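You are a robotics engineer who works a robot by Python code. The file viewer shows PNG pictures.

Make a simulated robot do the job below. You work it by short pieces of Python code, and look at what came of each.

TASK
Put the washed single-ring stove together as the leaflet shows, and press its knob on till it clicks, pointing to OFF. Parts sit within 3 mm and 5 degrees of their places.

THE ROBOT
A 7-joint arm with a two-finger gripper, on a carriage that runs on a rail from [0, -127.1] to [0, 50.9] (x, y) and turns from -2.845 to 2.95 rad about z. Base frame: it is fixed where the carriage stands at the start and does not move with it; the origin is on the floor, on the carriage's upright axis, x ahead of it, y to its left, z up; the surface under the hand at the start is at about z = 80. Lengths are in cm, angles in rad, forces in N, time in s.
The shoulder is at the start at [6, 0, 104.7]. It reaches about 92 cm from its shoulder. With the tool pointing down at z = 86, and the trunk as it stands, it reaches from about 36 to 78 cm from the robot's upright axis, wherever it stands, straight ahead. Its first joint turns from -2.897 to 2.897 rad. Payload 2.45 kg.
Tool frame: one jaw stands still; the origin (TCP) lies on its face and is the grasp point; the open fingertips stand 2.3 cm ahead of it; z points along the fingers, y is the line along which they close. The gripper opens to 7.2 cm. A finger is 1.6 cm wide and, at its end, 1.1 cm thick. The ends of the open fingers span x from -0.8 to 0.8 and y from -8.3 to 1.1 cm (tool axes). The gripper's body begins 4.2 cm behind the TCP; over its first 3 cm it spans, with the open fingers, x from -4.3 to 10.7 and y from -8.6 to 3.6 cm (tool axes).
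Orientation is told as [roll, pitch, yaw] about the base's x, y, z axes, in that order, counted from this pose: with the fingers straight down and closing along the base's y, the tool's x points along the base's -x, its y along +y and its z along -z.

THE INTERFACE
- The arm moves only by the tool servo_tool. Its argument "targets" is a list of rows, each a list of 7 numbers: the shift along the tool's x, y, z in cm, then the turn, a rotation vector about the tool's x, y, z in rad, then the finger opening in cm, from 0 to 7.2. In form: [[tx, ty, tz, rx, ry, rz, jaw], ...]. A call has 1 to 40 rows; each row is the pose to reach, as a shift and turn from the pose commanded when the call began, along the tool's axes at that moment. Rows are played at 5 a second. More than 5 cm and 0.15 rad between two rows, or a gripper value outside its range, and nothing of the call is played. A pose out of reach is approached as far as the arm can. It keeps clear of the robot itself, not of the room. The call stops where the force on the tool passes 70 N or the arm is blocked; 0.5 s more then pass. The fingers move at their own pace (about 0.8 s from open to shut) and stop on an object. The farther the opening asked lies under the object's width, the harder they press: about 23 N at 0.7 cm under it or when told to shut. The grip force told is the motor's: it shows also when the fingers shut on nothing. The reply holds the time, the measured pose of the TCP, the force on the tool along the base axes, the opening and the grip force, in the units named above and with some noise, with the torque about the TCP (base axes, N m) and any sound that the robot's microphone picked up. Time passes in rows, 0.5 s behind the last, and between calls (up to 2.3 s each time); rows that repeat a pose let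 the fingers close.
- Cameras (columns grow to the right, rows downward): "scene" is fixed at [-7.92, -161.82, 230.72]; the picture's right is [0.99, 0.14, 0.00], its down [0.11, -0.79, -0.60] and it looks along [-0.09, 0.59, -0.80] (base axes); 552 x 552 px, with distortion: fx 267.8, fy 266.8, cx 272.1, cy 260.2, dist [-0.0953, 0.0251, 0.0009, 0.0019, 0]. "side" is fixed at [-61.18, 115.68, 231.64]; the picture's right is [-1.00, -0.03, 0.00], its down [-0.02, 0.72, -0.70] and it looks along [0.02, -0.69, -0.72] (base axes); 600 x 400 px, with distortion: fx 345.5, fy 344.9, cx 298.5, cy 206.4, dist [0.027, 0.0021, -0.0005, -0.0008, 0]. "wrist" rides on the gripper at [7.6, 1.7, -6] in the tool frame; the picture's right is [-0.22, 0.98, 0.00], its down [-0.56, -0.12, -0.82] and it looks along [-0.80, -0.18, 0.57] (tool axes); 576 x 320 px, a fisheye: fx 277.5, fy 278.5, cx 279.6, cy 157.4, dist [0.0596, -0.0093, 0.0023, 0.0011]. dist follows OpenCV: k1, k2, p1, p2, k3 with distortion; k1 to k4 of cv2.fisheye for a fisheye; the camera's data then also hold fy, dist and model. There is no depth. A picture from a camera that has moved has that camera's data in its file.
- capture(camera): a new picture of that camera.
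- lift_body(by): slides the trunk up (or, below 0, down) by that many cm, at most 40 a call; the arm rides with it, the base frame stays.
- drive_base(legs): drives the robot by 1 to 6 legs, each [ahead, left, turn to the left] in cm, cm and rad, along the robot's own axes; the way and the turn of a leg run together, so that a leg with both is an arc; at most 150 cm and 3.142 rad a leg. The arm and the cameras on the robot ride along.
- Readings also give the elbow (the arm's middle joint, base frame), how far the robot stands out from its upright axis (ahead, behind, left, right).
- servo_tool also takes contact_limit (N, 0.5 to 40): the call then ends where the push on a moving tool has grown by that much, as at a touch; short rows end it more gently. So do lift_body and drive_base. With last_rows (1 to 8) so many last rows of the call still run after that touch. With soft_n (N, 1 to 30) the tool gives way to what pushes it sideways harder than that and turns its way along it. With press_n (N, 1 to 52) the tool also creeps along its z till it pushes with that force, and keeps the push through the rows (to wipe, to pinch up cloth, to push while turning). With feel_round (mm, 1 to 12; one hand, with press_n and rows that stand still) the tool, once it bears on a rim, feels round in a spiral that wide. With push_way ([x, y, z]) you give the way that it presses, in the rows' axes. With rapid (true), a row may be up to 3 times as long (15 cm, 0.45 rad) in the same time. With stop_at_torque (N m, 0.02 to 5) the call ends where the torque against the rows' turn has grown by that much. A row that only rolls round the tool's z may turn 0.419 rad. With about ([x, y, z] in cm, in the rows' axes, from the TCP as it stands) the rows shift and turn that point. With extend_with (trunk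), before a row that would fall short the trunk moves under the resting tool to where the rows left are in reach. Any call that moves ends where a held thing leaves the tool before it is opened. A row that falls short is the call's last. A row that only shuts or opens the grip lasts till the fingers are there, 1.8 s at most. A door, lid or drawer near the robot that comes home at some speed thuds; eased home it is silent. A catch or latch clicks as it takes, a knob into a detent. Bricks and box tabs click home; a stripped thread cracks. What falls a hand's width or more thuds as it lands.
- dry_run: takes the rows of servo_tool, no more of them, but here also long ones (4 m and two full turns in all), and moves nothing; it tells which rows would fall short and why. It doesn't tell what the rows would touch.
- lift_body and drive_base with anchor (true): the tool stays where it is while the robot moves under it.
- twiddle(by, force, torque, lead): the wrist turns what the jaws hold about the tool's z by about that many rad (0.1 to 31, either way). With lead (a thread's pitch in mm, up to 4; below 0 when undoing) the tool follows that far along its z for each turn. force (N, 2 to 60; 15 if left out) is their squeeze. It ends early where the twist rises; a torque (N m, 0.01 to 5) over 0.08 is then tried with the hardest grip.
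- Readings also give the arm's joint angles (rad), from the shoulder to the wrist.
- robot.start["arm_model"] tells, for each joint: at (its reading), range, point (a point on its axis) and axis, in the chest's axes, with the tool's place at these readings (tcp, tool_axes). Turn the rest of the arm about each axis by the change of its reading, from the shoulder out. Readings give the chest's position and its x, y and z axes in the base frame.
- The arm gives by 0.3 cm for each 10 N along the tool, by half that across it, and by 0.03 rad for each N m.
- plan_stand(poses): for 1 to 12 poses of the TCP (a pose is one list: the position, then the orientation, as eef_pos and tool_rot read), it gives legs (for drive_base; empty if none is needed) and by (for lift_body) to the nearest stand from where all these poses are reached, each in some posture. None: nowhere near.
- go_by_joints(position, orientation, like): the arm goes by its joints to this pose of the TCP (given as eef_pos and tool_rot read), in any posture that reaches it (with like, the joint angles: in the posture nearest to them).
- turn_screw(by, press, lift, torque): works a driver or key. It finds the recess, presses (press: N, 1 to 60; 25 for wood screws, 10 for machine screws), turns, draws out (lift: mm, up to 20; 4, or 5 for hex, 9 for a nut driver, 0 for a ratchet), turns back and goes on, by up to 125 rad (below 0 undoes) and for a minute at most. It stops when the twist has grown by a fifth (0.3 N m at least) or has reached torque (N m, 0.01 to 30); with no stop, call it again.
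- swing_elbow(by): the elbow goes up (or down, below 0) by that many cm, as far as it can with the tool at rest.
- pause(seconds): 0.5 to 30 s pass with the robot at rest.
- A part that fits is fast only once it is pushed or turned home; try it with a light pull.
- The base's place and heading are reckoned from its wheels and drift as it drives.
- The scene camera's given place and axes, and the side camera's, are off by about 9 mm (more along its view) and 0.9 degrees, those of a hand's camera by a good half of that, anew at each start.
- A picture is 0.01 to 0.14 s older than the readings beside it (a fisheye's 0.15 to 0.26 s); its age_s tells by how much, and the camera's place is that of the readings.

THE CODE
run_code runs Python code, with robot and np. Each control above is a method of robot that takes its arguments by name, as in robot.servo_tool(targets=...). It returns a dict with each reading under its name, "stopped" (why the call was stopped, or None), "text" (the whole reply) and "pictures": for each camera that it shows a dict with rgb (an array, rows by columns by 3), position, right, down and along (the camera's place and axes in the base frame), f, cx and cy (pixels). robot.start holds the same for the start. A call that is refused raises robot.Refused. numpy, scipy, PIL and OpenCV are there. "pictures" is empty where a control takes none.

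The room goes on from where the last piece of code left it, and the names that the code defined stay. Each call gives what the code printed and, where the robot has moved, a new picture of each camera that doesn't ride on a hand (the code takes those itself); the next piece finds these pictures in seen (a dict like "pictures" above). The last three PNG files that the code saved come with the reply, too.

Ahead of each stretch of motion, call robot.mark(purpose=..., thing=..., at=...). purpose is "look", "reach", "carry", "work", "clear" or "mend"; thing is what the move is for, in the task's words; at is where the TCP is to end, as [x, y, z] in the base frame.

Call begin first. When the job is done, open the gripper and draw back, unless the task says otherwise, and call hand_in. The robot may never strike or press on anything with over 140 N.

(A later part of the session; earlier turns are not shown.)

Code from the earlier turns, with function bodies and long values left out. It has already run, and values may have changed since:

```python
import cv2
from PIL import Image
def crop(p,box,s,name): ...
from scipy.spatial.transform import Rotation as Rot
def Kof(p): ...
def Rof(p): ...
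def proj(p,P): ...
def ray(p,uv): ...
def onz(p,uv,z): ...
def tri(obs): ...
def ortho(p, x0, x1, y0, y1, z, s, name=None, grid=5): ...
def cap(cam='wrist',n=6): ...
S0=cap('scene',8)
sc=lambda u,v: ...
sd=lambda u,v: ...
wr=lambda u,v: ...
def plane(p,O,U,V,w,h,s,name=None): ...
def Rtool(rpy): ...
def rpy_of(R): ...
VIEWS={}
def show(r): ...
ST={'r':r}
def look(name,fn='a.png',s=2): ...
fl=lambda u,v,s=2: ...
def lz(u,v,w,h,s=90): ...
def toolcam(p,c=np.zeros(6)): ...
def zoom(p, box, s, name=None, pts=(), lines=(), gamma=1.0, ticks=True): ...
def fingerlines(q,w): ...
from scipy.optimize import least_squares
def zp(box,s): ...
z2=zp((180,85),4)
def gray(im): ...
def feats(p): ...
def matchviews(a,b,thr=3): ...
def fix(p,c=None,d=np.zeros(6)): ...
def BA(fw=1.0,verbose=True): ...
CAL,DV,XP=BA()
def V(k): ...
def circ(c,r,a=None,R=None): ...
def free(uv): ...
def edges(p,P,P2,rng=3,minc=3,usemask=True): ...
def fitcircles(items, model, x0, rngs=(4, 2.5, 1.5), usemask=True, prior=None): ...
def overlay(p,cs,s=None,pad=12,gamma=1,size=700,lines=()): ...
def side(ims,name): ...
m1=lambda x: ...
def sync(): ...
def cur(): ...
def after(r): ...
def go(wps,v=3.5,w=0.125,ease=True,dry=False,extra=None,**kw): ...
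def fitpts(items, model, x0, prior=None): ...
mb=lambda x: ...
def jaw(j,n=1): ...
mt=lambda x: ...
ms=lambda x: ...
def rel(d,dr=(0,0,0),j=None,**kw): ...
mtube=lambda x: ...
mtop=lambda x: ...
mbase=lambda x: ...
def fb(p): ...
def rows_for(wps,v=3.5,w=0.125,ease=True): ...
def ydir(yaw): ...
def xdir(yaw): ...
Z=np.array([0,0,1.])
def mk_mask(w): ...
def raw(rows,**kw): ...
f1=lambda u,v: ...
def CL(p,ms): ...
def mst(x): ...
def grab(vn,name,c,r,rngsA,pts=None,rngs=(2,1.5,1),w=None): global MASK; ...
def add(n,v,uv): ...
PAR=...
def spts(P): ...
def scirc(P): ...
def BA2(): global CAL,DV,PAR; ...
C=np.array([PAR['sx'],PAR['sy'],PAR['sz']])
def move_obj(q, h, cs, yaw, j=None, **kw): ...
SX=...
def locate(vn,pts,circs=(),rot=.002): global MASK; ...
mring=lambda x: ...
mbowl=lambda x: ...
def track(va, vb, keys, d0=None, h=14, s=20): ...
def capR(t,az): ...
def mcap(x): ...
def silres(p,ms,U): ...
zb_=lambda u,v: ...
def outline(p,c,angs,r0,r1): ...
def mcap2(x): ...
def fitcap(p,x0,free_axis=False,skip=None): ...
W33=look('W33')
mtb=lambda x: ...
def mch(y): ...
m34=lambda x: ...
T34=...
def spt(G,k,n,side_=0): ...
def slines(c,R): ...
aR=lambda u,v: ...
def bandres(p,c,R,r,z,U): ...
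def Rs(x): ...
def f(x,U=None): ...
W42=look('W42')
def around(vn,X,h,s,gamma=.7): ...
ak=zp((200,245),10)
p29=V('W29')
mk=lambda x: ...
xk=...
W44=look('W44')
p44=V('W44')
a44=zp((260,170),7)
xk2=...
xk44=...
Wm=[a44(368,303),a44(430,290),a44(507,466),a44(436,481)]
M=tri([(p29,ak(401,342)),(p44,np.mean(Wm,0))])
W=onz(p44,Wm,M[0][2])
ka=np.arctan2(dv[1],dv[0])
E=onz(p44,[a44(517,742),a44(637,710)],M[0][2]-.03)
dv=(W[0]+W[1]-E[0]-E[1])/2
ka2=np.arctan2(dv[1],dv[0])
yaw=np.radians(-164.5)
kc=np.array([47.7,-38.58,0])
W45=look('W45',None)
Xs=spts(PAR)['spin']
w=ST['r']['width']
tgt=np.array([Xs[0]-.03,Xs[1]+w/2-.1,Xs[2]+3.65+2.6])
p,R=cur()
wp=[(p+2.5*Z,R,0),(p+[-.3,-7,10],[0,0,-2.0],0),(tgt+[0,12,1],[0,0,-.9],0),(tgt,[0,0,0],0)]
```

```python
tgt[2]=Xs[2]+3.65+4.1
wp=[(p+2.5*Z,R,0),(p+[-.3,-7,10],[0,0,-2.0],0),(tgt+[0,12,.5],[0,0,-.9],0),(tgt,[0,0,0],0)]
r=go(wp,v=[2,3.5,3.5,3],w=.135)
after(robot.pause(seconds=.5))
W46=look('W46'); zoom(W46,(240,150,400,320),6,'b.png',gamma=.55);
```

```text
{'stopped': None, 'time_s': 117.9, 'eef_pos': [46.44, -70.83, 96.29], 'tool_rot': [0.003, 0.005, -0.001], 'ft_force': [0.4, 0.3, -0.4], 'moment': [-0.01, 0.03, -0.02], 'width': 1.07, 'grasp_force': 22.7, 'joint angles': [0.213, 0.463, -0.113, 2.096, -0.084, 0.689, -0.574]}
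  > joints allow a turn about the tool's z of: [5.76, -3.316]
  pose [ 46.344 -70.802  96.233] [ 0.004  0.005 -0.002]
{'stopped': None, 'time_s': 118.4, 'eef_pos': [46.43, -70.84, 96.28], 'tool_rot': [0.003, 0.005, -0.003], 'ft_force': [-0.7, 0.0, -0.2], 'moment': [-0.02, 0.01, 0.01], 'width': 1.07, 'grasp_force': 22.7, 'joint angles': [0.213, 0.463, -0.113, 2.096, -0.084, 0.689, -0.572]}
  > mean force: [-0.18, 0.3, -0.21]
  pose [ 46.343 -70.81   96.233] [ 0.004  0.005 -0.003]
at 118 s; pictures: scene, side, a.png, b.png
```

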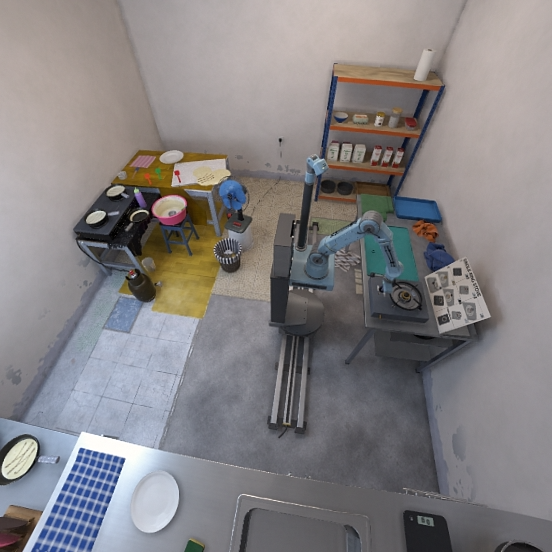

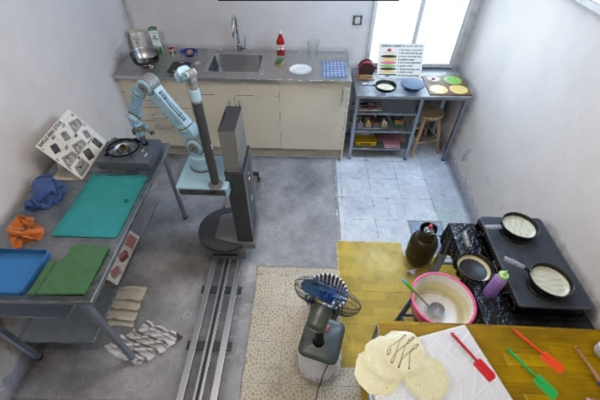

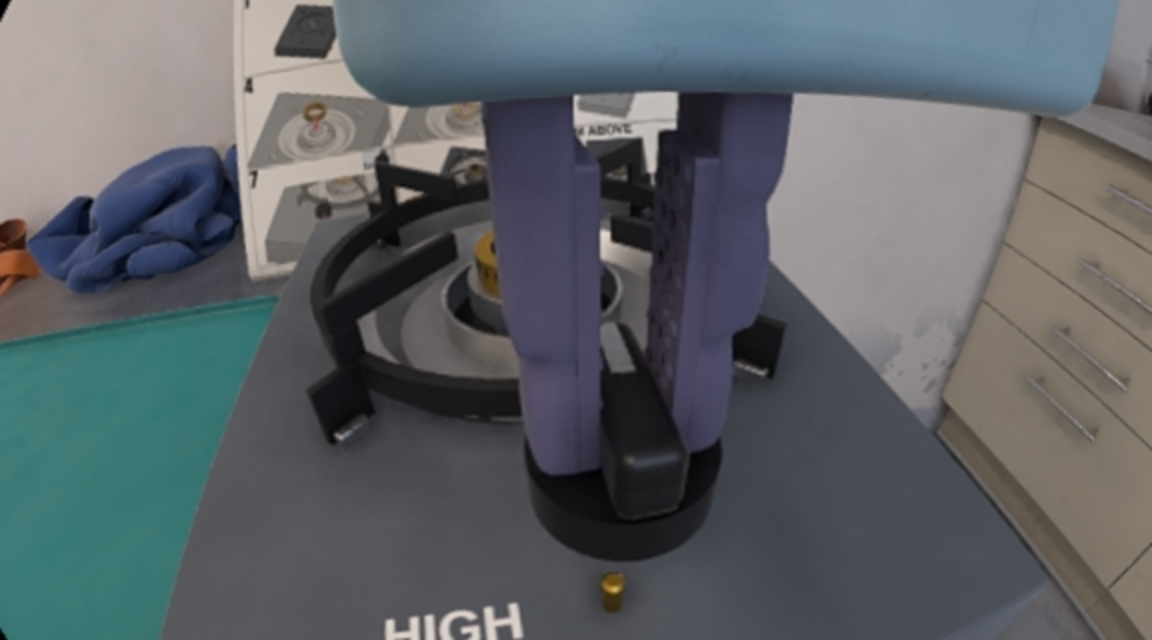

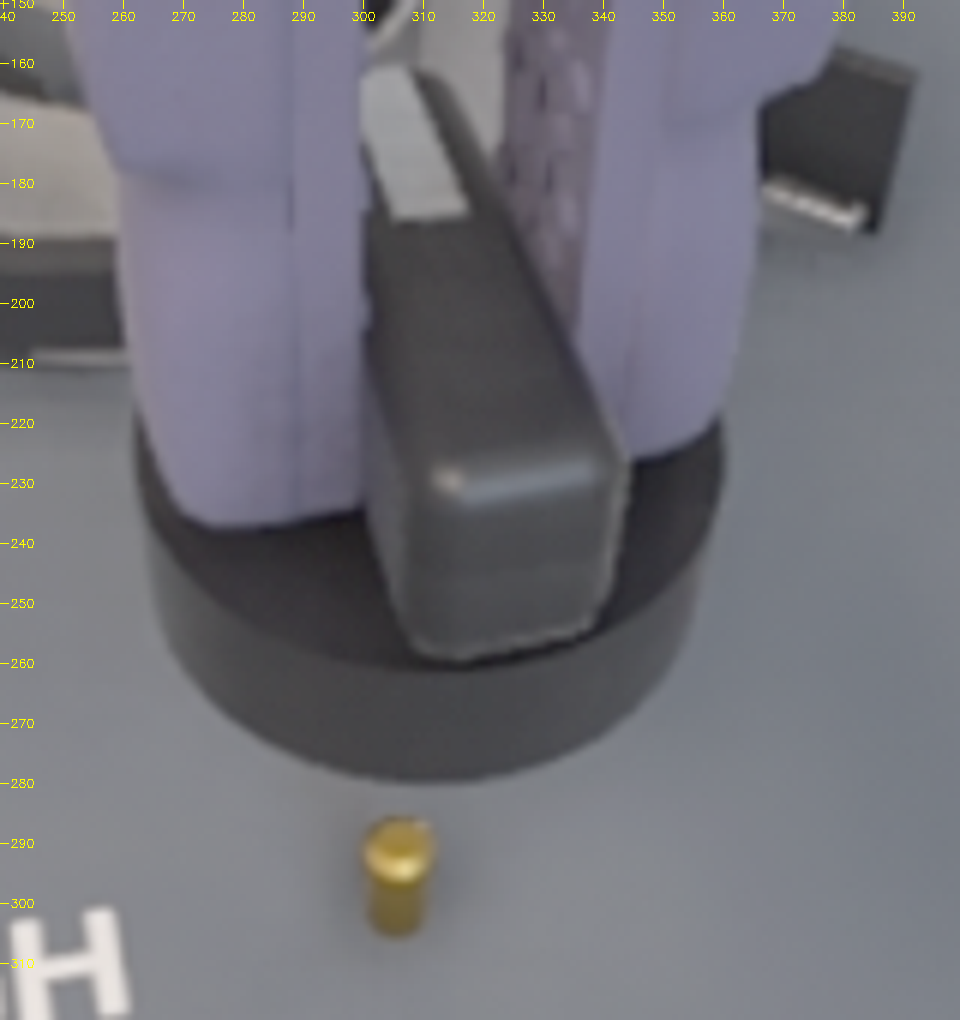

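```python
a46=zp((240,150),6); MASK=mk_mask(1.07); DV['W46']=np.array([0,.1,-.05,0,0,0]); p46=V('W46')
SX['H2']=onz(V('W2'),z2(708,808),87.3); SX['G']=onz(V('W2'),z2(636,824),87.3); SX['H1']=onz(V('W2'),z2(534,848),87.3)
SX['H2tl']=onz(V('W2'),z2(675,787),87.3); SX['H2tr']=onz(V('W2'),z2(709,777),87.3); SX['H1tl']=onz(V('W2'),z2(507,822),87.3)
a=ortho(V('W2'),44,50,-73,-63,87.3,70,grid=1); b=ortho(p46,44,50,-73,-63,87.3,70,grid=1); c=ortho(V('W19'),44,50,-73,-63,87.3,70,grid=1); d=ortho(V('W42'),44,50,-73,-63,87.3,70,grid=1)
Image.fromarray(np.vstack([np.hstack([a,b]),np.hstack([c,d])])).save('a.png')
t=toolcam(W46,CAL)
Ub=outline(W46,f1(311,235),np.arange(190,351,6),40,52)
Ut=[a46(*a) for a in [(134,450),(726,450),(716,510),(680,570),(600,632),(380,665),(300,645),(220,600),(160,535)]]
def mkh(y):
    R=Rot.from_rotvec([y[3],y[4],0]).as_matrix(); return [(y[:3],y[5],R),(y[:3]+R[:,2]*y[6],y[5]-.01,R)]
def f(y):
    m=mkh(y); return np.r_[silres(t,m,Ub)/.3,silres(t,m[:1],Ut)/.5,(y[1]+.545)/.04,y[3]/.008,y[4]/.01,(y[5]-1.91)/.015,(y[6]-1.2)/.04]
s=least_squares(f,[0,-.55,2.45,0,0,1.91,1.2],loss='soft_l1'); yk=s.x; print(yk,s.fun.round(1)); hK=mkh(yk)[1][0]; print('knob bottom',hK)
for z in (88.45,88.55): X=onz(p46,a46(400,846),z); print(X,(X-p46['tcp'])@p46['Rt'])
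print(onz(p46,a46(397,938),87.25)+[.3,-.08,0])
side([overlay(t,mkh(yk),size=700,gamma=.55)],'b.png')
zoom(p46,(60,60,576,320),3,'c.png',lines=CL(p46,[scirc(PAR)['flS'],scirc(PAR)['colS']])+[proj(p46,l) for l in slines(C,Rot.from_rotvec([0,0,np.pi/4]).as_matrix())]+[proj(p46,np.linspace(SX['cBL'],SX['cBL']-[33.6,0,0],30)),proj(p46,np.linspace(SX['cBR'],SX['cFR'],30))],pts=[proj(p46,v) for v in {**spts(PAR),**SX}.values()],gamma=.6);
```

```text
[ 0.028 -0.557  2.548 -0.001  0.005  1.905  1.246] [-5.6 -0.1  0.9 -0.2  0.5 -0.1 -0.1  0.6  0.2 -0.2 -0.7 -0.6  0.5 -0.1
 -0.1  0.8  0.4 -0.6  0.1 -0.2 -0.1  0.4 -0.1  0.7  0.1  0.  -0.2 -0.5
  0.5  0.1 -0.2 -0.  -0.   0.1 -0.3 -0.4 -0.3 -0.1  0.5 -0.3  1.2]
knob bottom [ 0.034 -0.555  3.794]
[ 46.184 -71.137  88.45 ] [ 0.116 -0.458  7.732]
[ 46.13  -71.121  88.55 ] [ 0.17  -0.442  7.632]
[ 46.198 -71.143  87.25 ]
at 118 s; pictures: a.png, b.png, c.png
```

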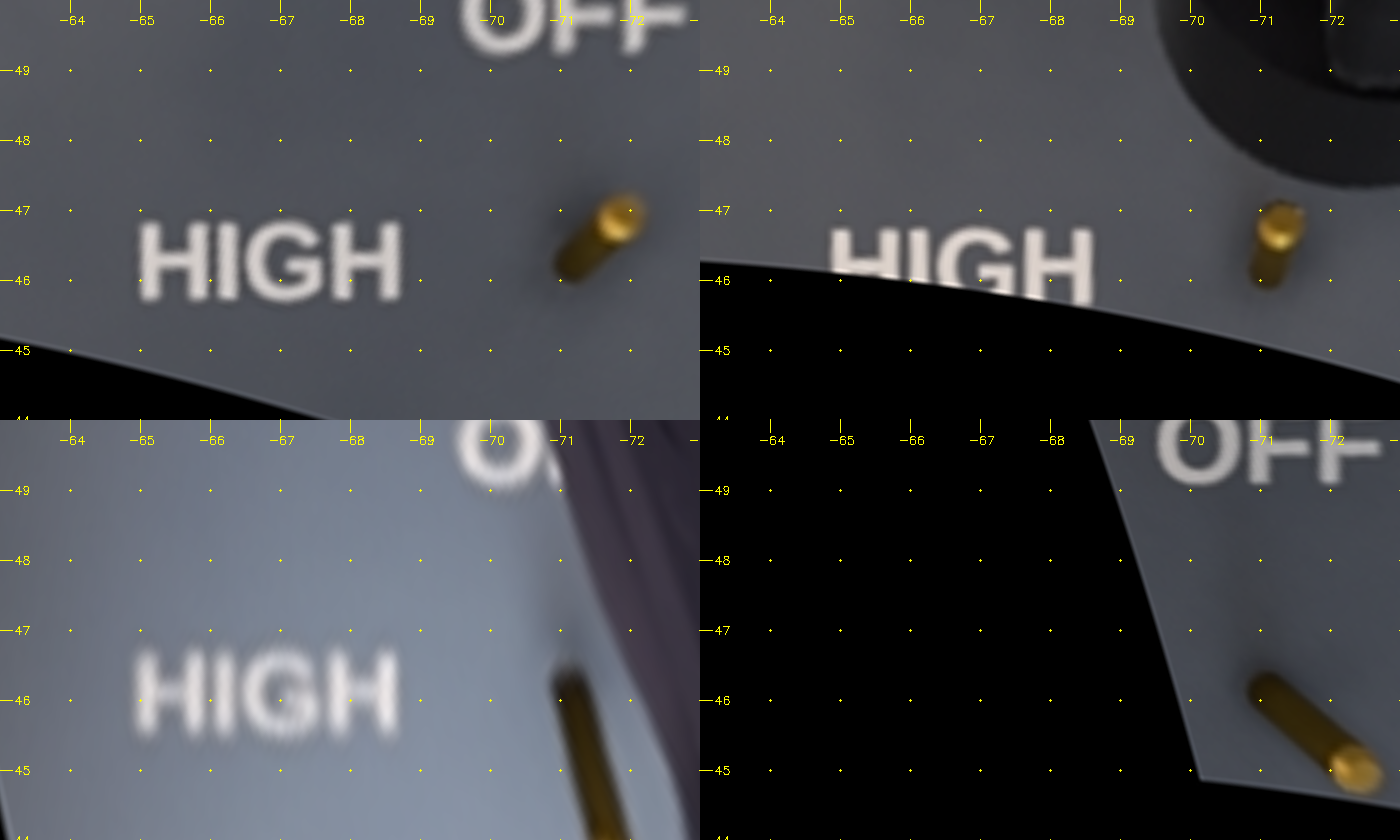

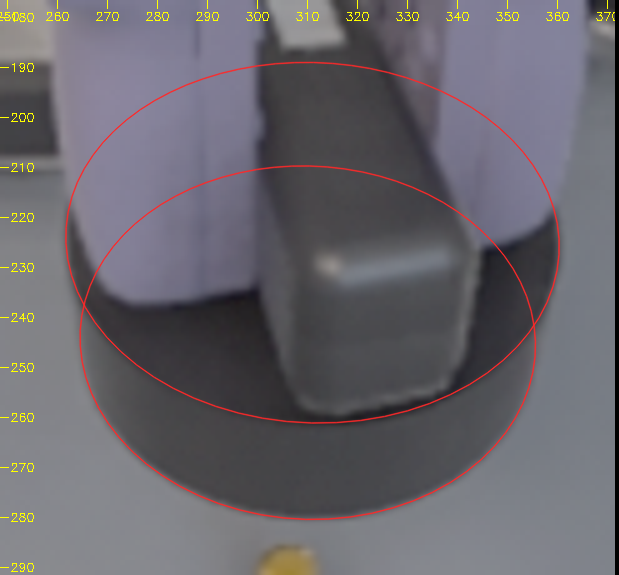

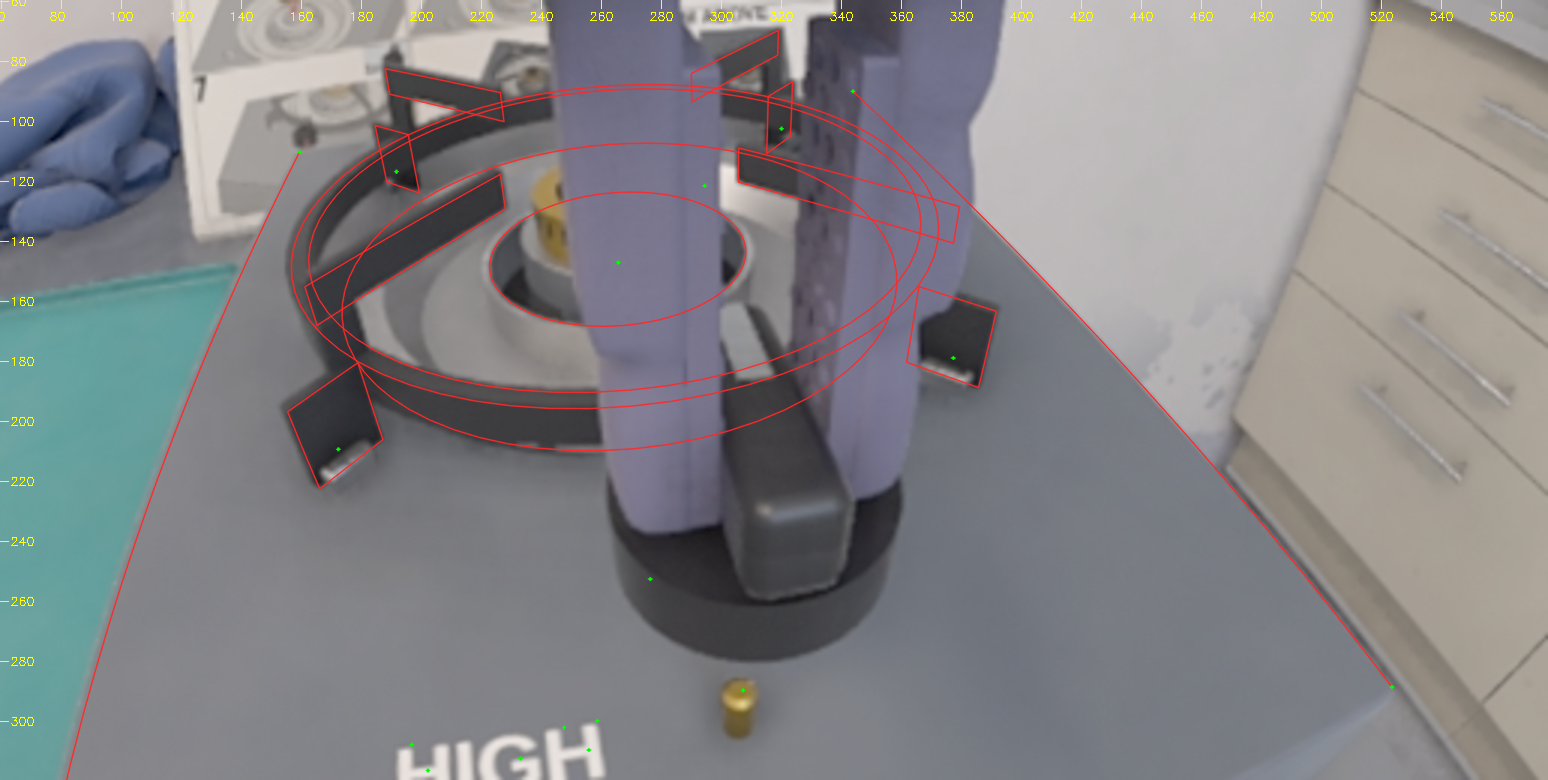

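```python
Xsp=onz(p46,a46(400,846),88.52)
r=move_obj(p46,hK,[Xsp+2*Z,Xsp+.35*Z],0.0,v=[1.1,.6])
W47=look('W47'); 
def byHIGH(vn):
    DV[vn]=DV['W46'].copy(); p=V(vn); s=60
    T=gray(ortho(p46,46.15,47.1501,-69,-64.4999,87.3,s,grid=0)); I=gray(ortho(p,45.65,47.6501,-69.5,-63.9999,87.3,s,grid=0))
    m=cv2.matchTemplate(I,T,cv2.TM_CCOEFF_NORMED); y,x=np.unravel_index(m.argmax(),m.shape); sh=-np.array([y-30,x-30,0])/s
    SX['HI']=np.array([46.6,-66.75,87.3]); uv=proj(p,SX['HI']+sh); print('HIGH shift',sh,m.max())
    # height from the stove's two side edges, as seen in W46
    E=[]
    for yy,xs_ in ((-57.85,np.arange(46,60,.7)),(-84.55,np.arange(44,57,.7))):
        P=np.c_[xs_,np.full(len(xs_),yy),np.full(len(xs_),87.28)]
        e,n,ok=edges(p46,P,P+[.05,0,0],2.5,1.5); P=onz(p46,e[ok],87.28); e,n,ok=edges(p,P+sh,P+sh+[.05,0,0],4,1.5); E.append((P[ok],e[ok],n[ok]))
    def f(d):
        q=fix(VIEWS[vn],CAL,d); return np.concatenate([(d[:3]-DV['W46'][:3])/.2,d[3:]/.002,(proj(q,SX['HI'])-uv)/.2]+[((proj(q,P)-e)*n).sum(1)/.7 for P,e,n in E])
    s_=least_squares(f,DV[vn],loss='soft_l1',x_scale='jac'); DV[vn]=s_.x; print(s_.x[:3],s_.x[3:]*1000,np.median(np.abs(s_.fun)),[len(e[0]) for e in E]); return V(vn)
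p47=byHIGH('W47'); print(p47['tcp']+p47['Rt']@hK-Xsp,rpy_of(p47['Rt']))
```

```text
{'stopped': None, 'time_s': 120.0, 'eef_pos': [46.32, -70.55, 92.78], 'tool_rot': [-0.004, -0.005, 0.005], 'ft_force': [0.0, 0.1, -0.3], 'moment': [-0.01, -0.03, -0.03], 'width': 1.07, 'grasp_force': 22.9, 'joint angles': [0.22, 0.529, -0.099, 2.133, -0.038, 0.557, -0.55]}
  > joints allow a turn about the tool's z of: [5.76, -3.316]
  pose [ 46.243 -70.563  92.805] [-0.003 -0.004  0.006]
HIGH shift [0.033 0.033 0.   ] 0.99240345
[-0.019  0.067  0.004] [-2.194  5.875  3.585] 0.47500227465381156 [18, 19]
[0.042 0.054 0.498] [-0.005  0.002  0.009]
at 120 s; pictures: scene, side, a.png
```

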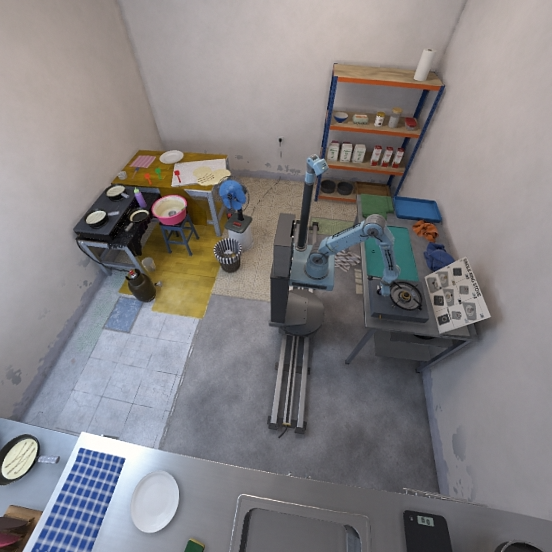

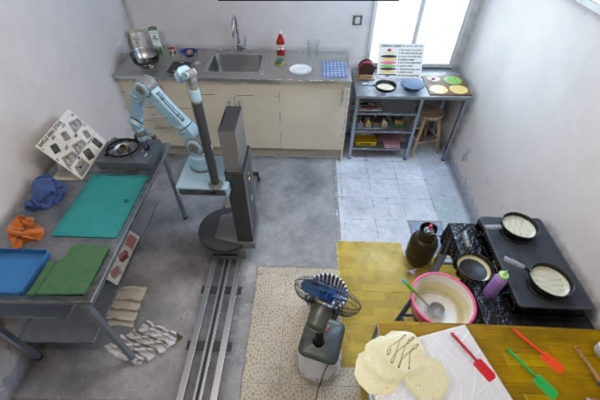

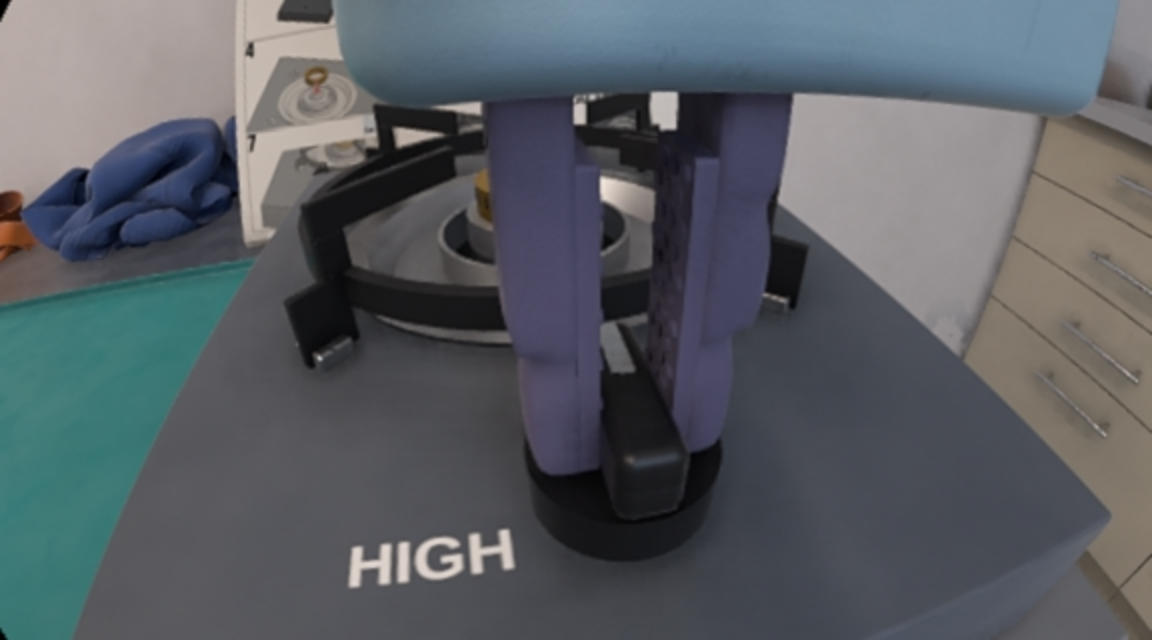

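```python
robot.mark(purpose='work',thing='knob',at=[46.2,-70.6,91.1])
z47=ST['r']['eef_pos'][2]
raw([[.03,-.04,z,0,0,.006,0] for z in np.arange(.15,1.85,.15)],contact_limit=5)
W48=look('W48'); p48=byHIGH('W48'); print(p48['tcp']+p48['Rt']@hK-Xsp,rpy_of(p48['Rt']),z47-ST['r']['eef_pos'][2])
side([overlay(toolcam(W48,CAL),mkh(yk),size=700,gamma=.55)],'b.png')
```

```text
{'stopped': "stopped in row 12: the force on the tool changed by as much as was asked; the commanded pose now lies on the row's line, as far along as the tool got", 'time_s': 122.9, 'eef_pos': [46.14, -70.65, 91.29], 'tool_rot': [-0.004, 0.0, -0.004], 'ft_force': [0.0, 0.1, -2.8], 'moment': [0.04, 0.06, 0.0], 'width': 1.07, 'grasp_force': 22.6, 'joint angles': [0.225, 0.56, -0.094, 2.136, -0.021, 0.518, -0.539]}
  > joints allow a turn about the tool's z of: [5.76, -3.316]
  > heard: snap
  > stopped in row 12: the force on the tool changed by as much as was asked; the commanded pose now lies on the row's line, as far along as the tool got
  pose [ 46.205 -70.599  91.288] [-0.003  0.001 -0.005]
HIGH shift [0.05  0.083 0.   ] 0.9879325
[-0.019  0.024 -0.09 ] [ 0.749  0.426 -0.281] 0.313871133565266 [18, 19]
[-0.003 -0.013 -1.115] [-0.002  0.001 -0.006] 1.4899999999999949
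at 123 s; pictures: scene, side, a.png, b.png
```

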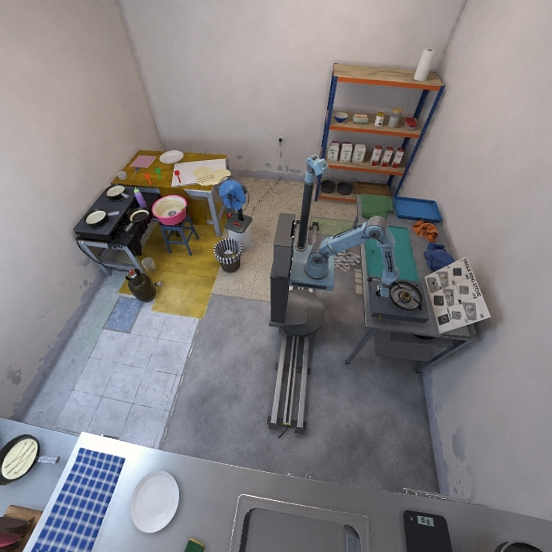

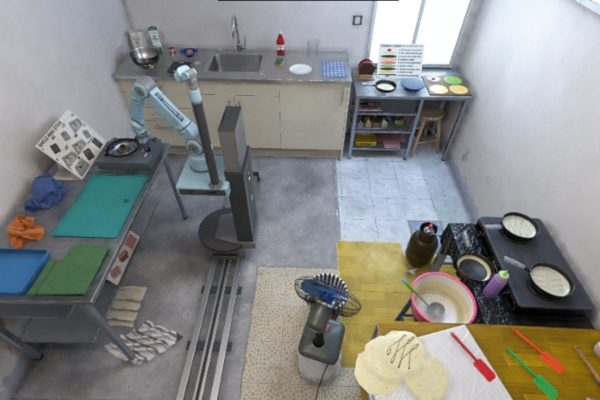

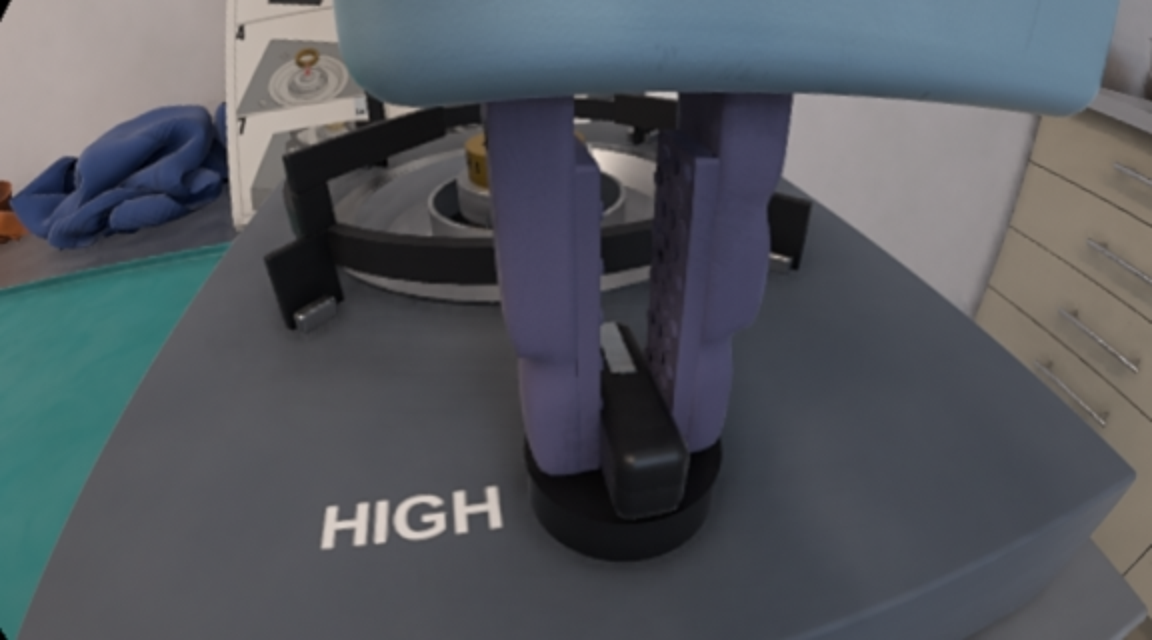

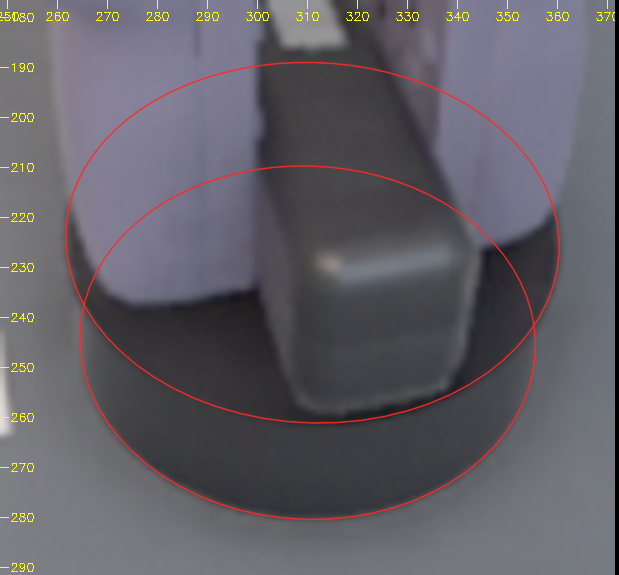

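```python
r=raw([[0,0,z,0,0,0,0] for z in (.12,.24,.34,.42,.42,.42)])
Fz=r['mean force'][2] if 'mean force' in r else r['ft_force'][2]; print(Fz)
W49=look('W49',None); p49=byHIGH('W49'); print(p49['tcp']+p49['Rt']@hK-Xsp)
r=raw([[0,0,-z,0,0,0,0] for z in (.15,.3,.4,.46,.46,.46)])
W50=look('W50'); p50=byHIGH('W50'); print(p50['tcp']+p50['Rt']@hK-Xsp)
side([overlay(toolcam(v,CAL),mkh(yk),size=600,gamma=.55) for v in (W49,W50)],'b.png')
```

```text
{'stopped': None, 'time_s': 124.1, 'eef_pos': [46.13, -70.65, 91.29], 'tool_rot': [-0.004, -0.002, -0.004], 'ft_force': [2.2, 2.3, 11.1], 'moment': [0.05, 0.21, -0.04], 'width': 1.07, 'grasp_force': 23.0, 'joint angles': [0.227, 0.562, -0.094, 2.136, -0.019, 0.517, -0.538]}
  > mean force: [2.61, 0.91, 10.45]
  > joints allow a turn about the tool's z of: [5.76, -3.316]
  pose [ 46.195 -70.592  91.281] [-0.004 -0.001 -0.005]
10.45
HIGH shift [0.033 0.083 0.   ] 0.98662865
[-0.004  0.023 -0.088] [ 0.756 -0.113  0.211] 0.2774844390577576 [18, 19]
[ 0.01  -0.01  -1.119]
{'stopped': None, 'time_s': 125.4, 'eef_pos': [46.13, -70.65, 91.29], 'tool_rot': [-0.004, -0.002, -0.004], 'ft_force': [3.0, -0.2, -4.6], 'moment': [0.03, 0.06, -0.02], 'width': 1.07, 'grasp_force': 22.9, 'joint angles': [0.227, 0.56, -0.093, 2.138, -0.019, 0.515, -0.539]}
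  > mean force: [3.81, 0.01, -3.27]
  > joints allow a turn about the tool's z of: [5.76, -3.316]
  pose [ 46.241 -70.605  91.354] [ 0.    -0.003 -0.005]
HIGH shift [0.167 0.117 0.   ] 0.9768075
[-0.063  0.02  -0.152] [-2.652  2.169  0.187] 0.4075740655326675 [18, 17]
[-0.001 -0.024 -1.111]
at 125 s; pictures: scene, side, a.png, b.png
```

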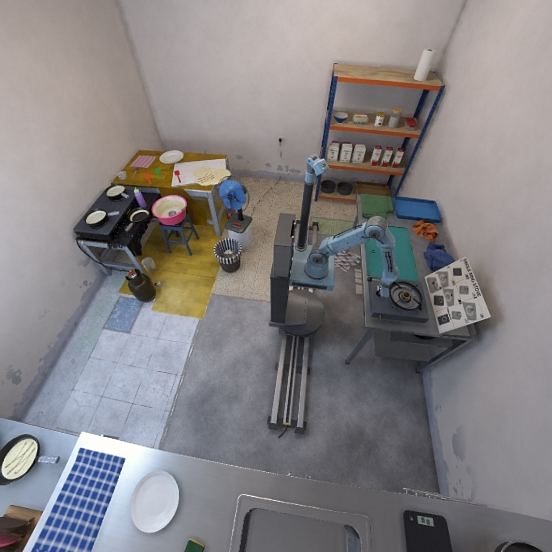

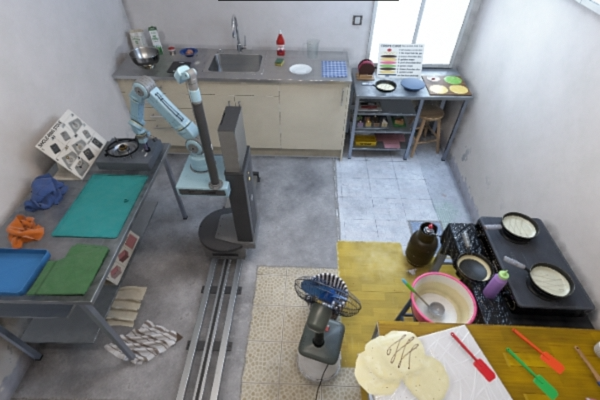

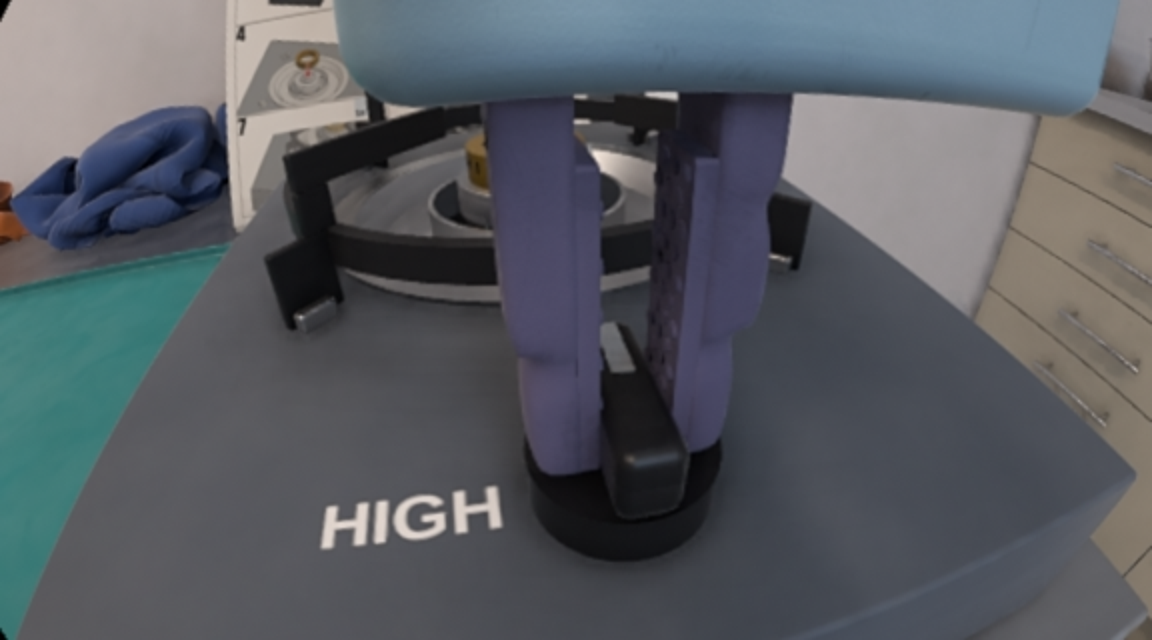

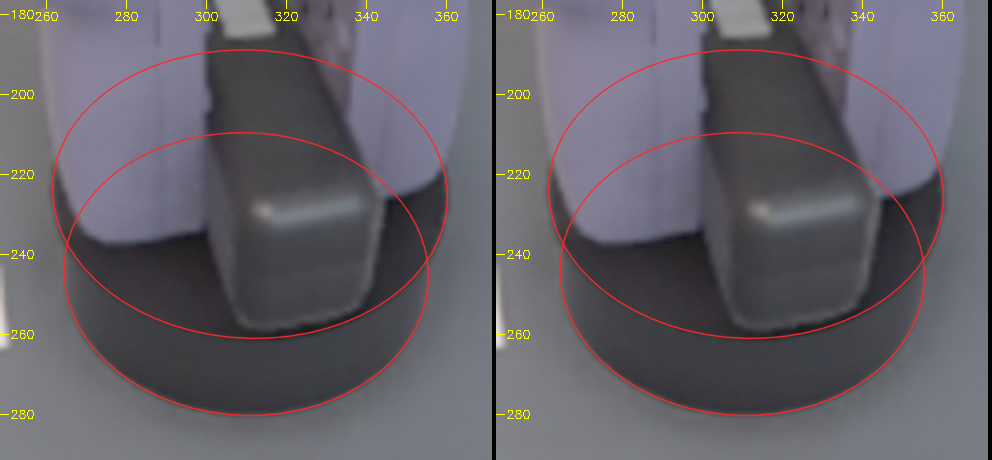

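```python
robot.mark(purpose='clear',thing='knob',at=[44,-62.5,103])
p,R=cur()
rows=rows_for([(p+[0,.55,2.6],R,3.0),([44,-62.5,103],[0,0,0],7.2)],v=[1.6,3]); rows[:,6]=np.maximum(rows[:,6],2.6); rows[:,1]=np.maximum(rows[:,1],.45)
raw([[0,0,.08,0,0,0,1.6],[0,.12,.08,0,0,0,2.3],[0,.35,0,0,0,0,2.6]]+rows.tolist())
after(robot.pause(seconds=.5))
W51=look('W51'); DV['W51']=DV['W46'].copy(); p51=V('W51')
zoom(p51,(260,90,500,320),5,'b.png',gamma=.6);
```

```text
{'stopped': None, 'time_s': 128.7, 'eef_pos': [43.84, -62.62, 103.1], 'tool_rot': [-0.006, -0.002, 0.002], 'ft_force': [0.1, -0.1, 0.3], 'moment': [0.0, 0.0, 0.02], 'width': 7.2, 'grasp_force': 0.1, 'joint angles': [0.012, 0.255, -0.122, 2.169, -0.182, 0.836, -0.384]}
  > joints allow a turn about the tool's z of: [5.76, -3.491]
  pose [ 43.851 -62.656 103.105] [-0.008 -0.001  0.001]
{'stopped': None, 'time_s': 129.2, 'eef_pos': [43.85, -62.63, 103.08], 'tool_rot': [-0.006, -0.002, 0.002], 'ft_force': [-0.4, 0.6, 0.6], 'moment': [-0.02, -0.01, -0.01], 'width': 7.2, 'grasp_force': 0.0, 'joint angles': [0.012, 0.255, -0.122, 2.169, -0.18, 0.836, -0.384]}
  > mean force: [0.05, 0.41, -0.16]
  pose [ 43.869 -62.655 103.092] [-0.007 -0.001  0.001]
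at 129 s; pictures: scene, side, a.png, b.png
```

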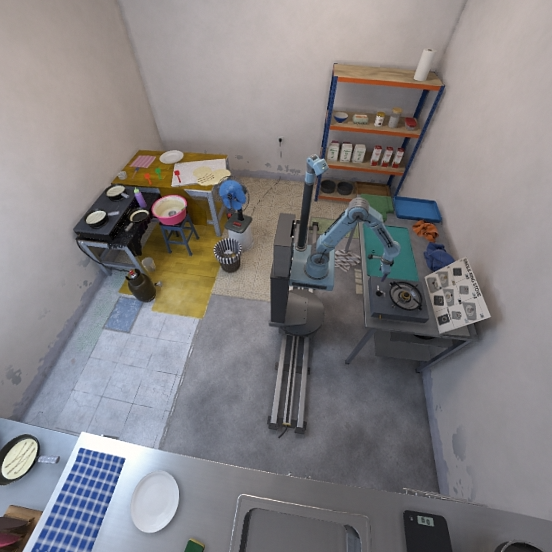

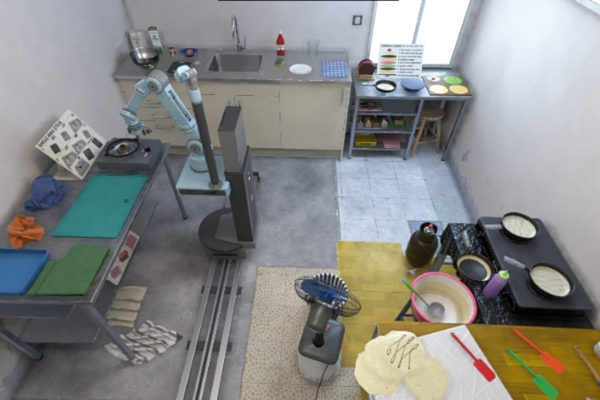

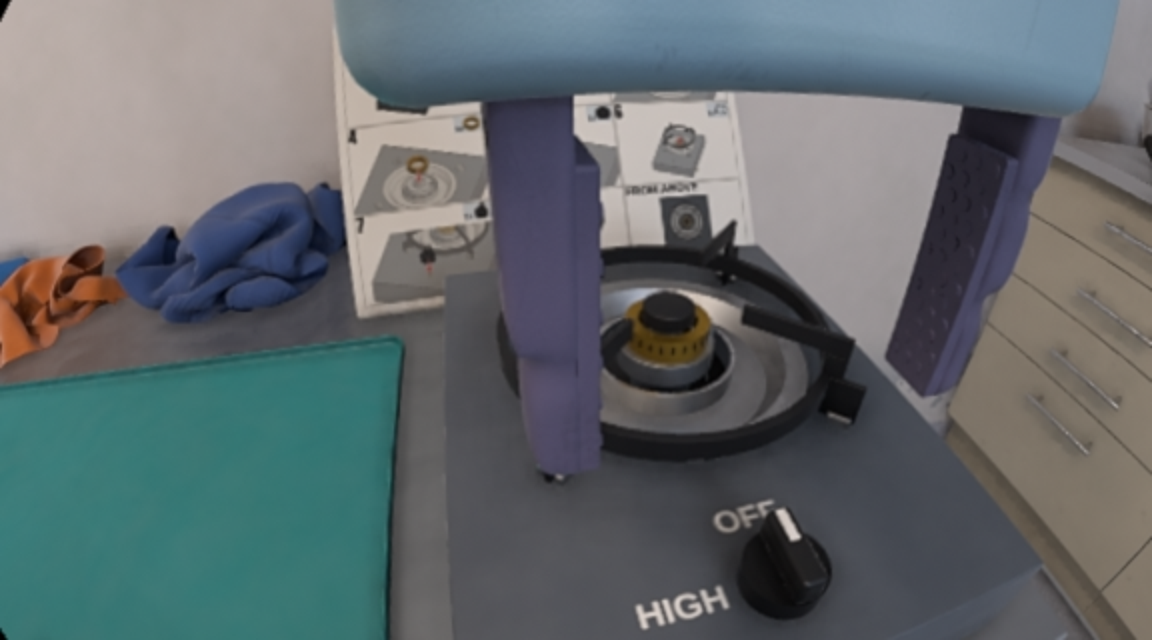

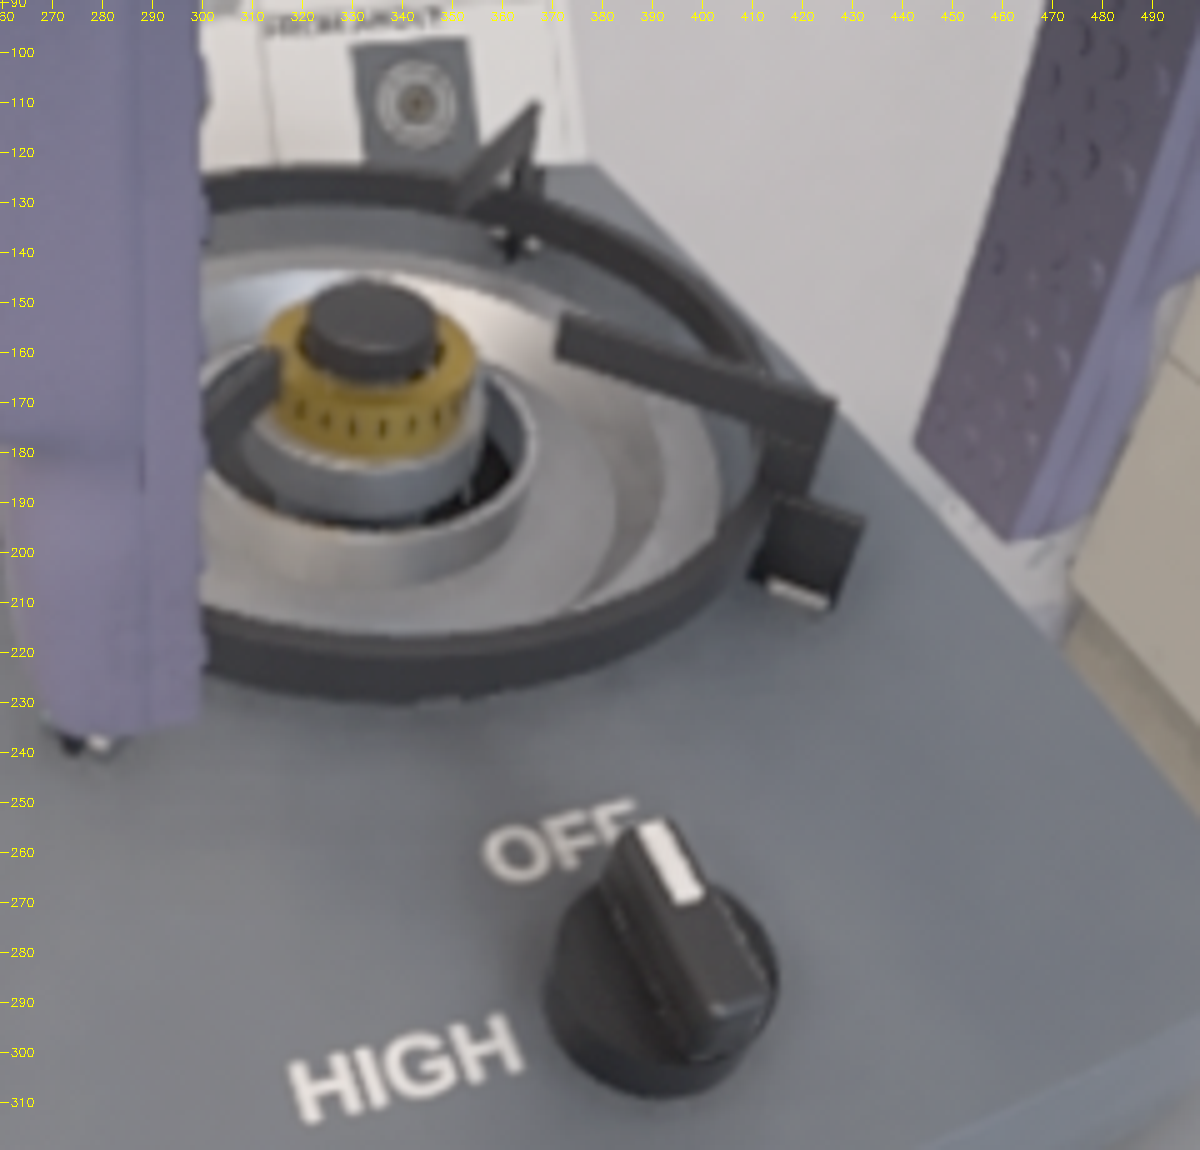

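```python
a51=zp((260,90),5)
p51=locate('W51',dict(O=a51(517,854),cBR=a51(596,164),cBL=fl(445,276),cFR=fl(1041,567),G=a51(420,1064)))
W=onz(p51,[a51(637,826),a51(663,819),a51(704,898),a51(677,906)],90.25); dv=(W[0]+W[1]-W[2]-W[3])/2; print('knob heading',np.degrees(np.arctan2(dv[1],dv[0])),W.mean(0)-spts(PAR)['spin'])
K=spts(PAR)['spin']*[1,1,0]
ms_=[(C+1.24*Z,3.005),(C+2.72*Z,2.555),(C+3.62*Z,1.56),(C+2.72*Z,1.56),(C+.41*Z,PAR['col']),(K+87.4*Z,1.9),(K+88.65*Z,1.9)]
zoom(p51,(280,100,450,320),6,'a.png',gamma=.6,lines=CL(p51,ms_)+[proj(p51,l) for l in slines(C,Rot.from_rotvec([0,0,np.pi/4]).as_matrix())])
# cap and ring from the close picture after the cap's release
DV['W36']=DV['W33']+[0,-.1,-.3,0,0,0]; p36=V('W36'); MASK=mk_mask(4.0)
T36=fitcircles([(p36,0,(90,240)),(p36,3,(20,100)),(p36,3,(260,310))],m34,T34,rngs=(6,3,1.5,1))
T36=fitcircles([(p36,0,(100,300)),(p36,2,(90,220)),(p36,3,(20,100)),(p36,3,(260,310)),(p36,4,(70,260))],m34,T36,rngs=(1.5,1))
xc36=fitcap(p36,np.r_[T36+.98*Z,0.0,0.0,1.566,.985,.6,.5,.185]); print('cap top over tube',xc36[:3]-T36)
side([overlay(p36,m34(T36)[:3]+mcap2(xc36)[:2],size=700,gamma=.6),zoom(W33,(110,55,170,115),7,ticks=False),zoom(W42,(45,65,105,125),7,ticks=False)],'b.png')
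S3=cap('scene',6);D3=cap('side',6)
side([np.array(Image.fromarray(a['rgb']).crop((345,185,500,345)).resize((775,800),Image.BICUBIC)) for a in (S0,S3)],'c.png')
```

```text
locate [-0.017  0.023 -0.1  ] [-1.198  0.227  1.593] pts [ 0.8 -0.6  0.6  0.3 -0.9 -0.  -0.1  1.4 -0.3 -0.3] edge None
knob heading -1.9456373159321612 [ 0.991 -0.116  1.709]
fit [ 62.613 -71.1    89.717] n 62 med 0.11
fit [ 62.617 -71.103  89.719] n 127 med 0.13
cap [ 62.486 -71.069  90.91 ] [-0.001  0.   ] 0.24751868398001875 52
cap top over tube [-0.131  0.034  1.191]
at 129 s; pictures: a.png, b.png, c.png
```

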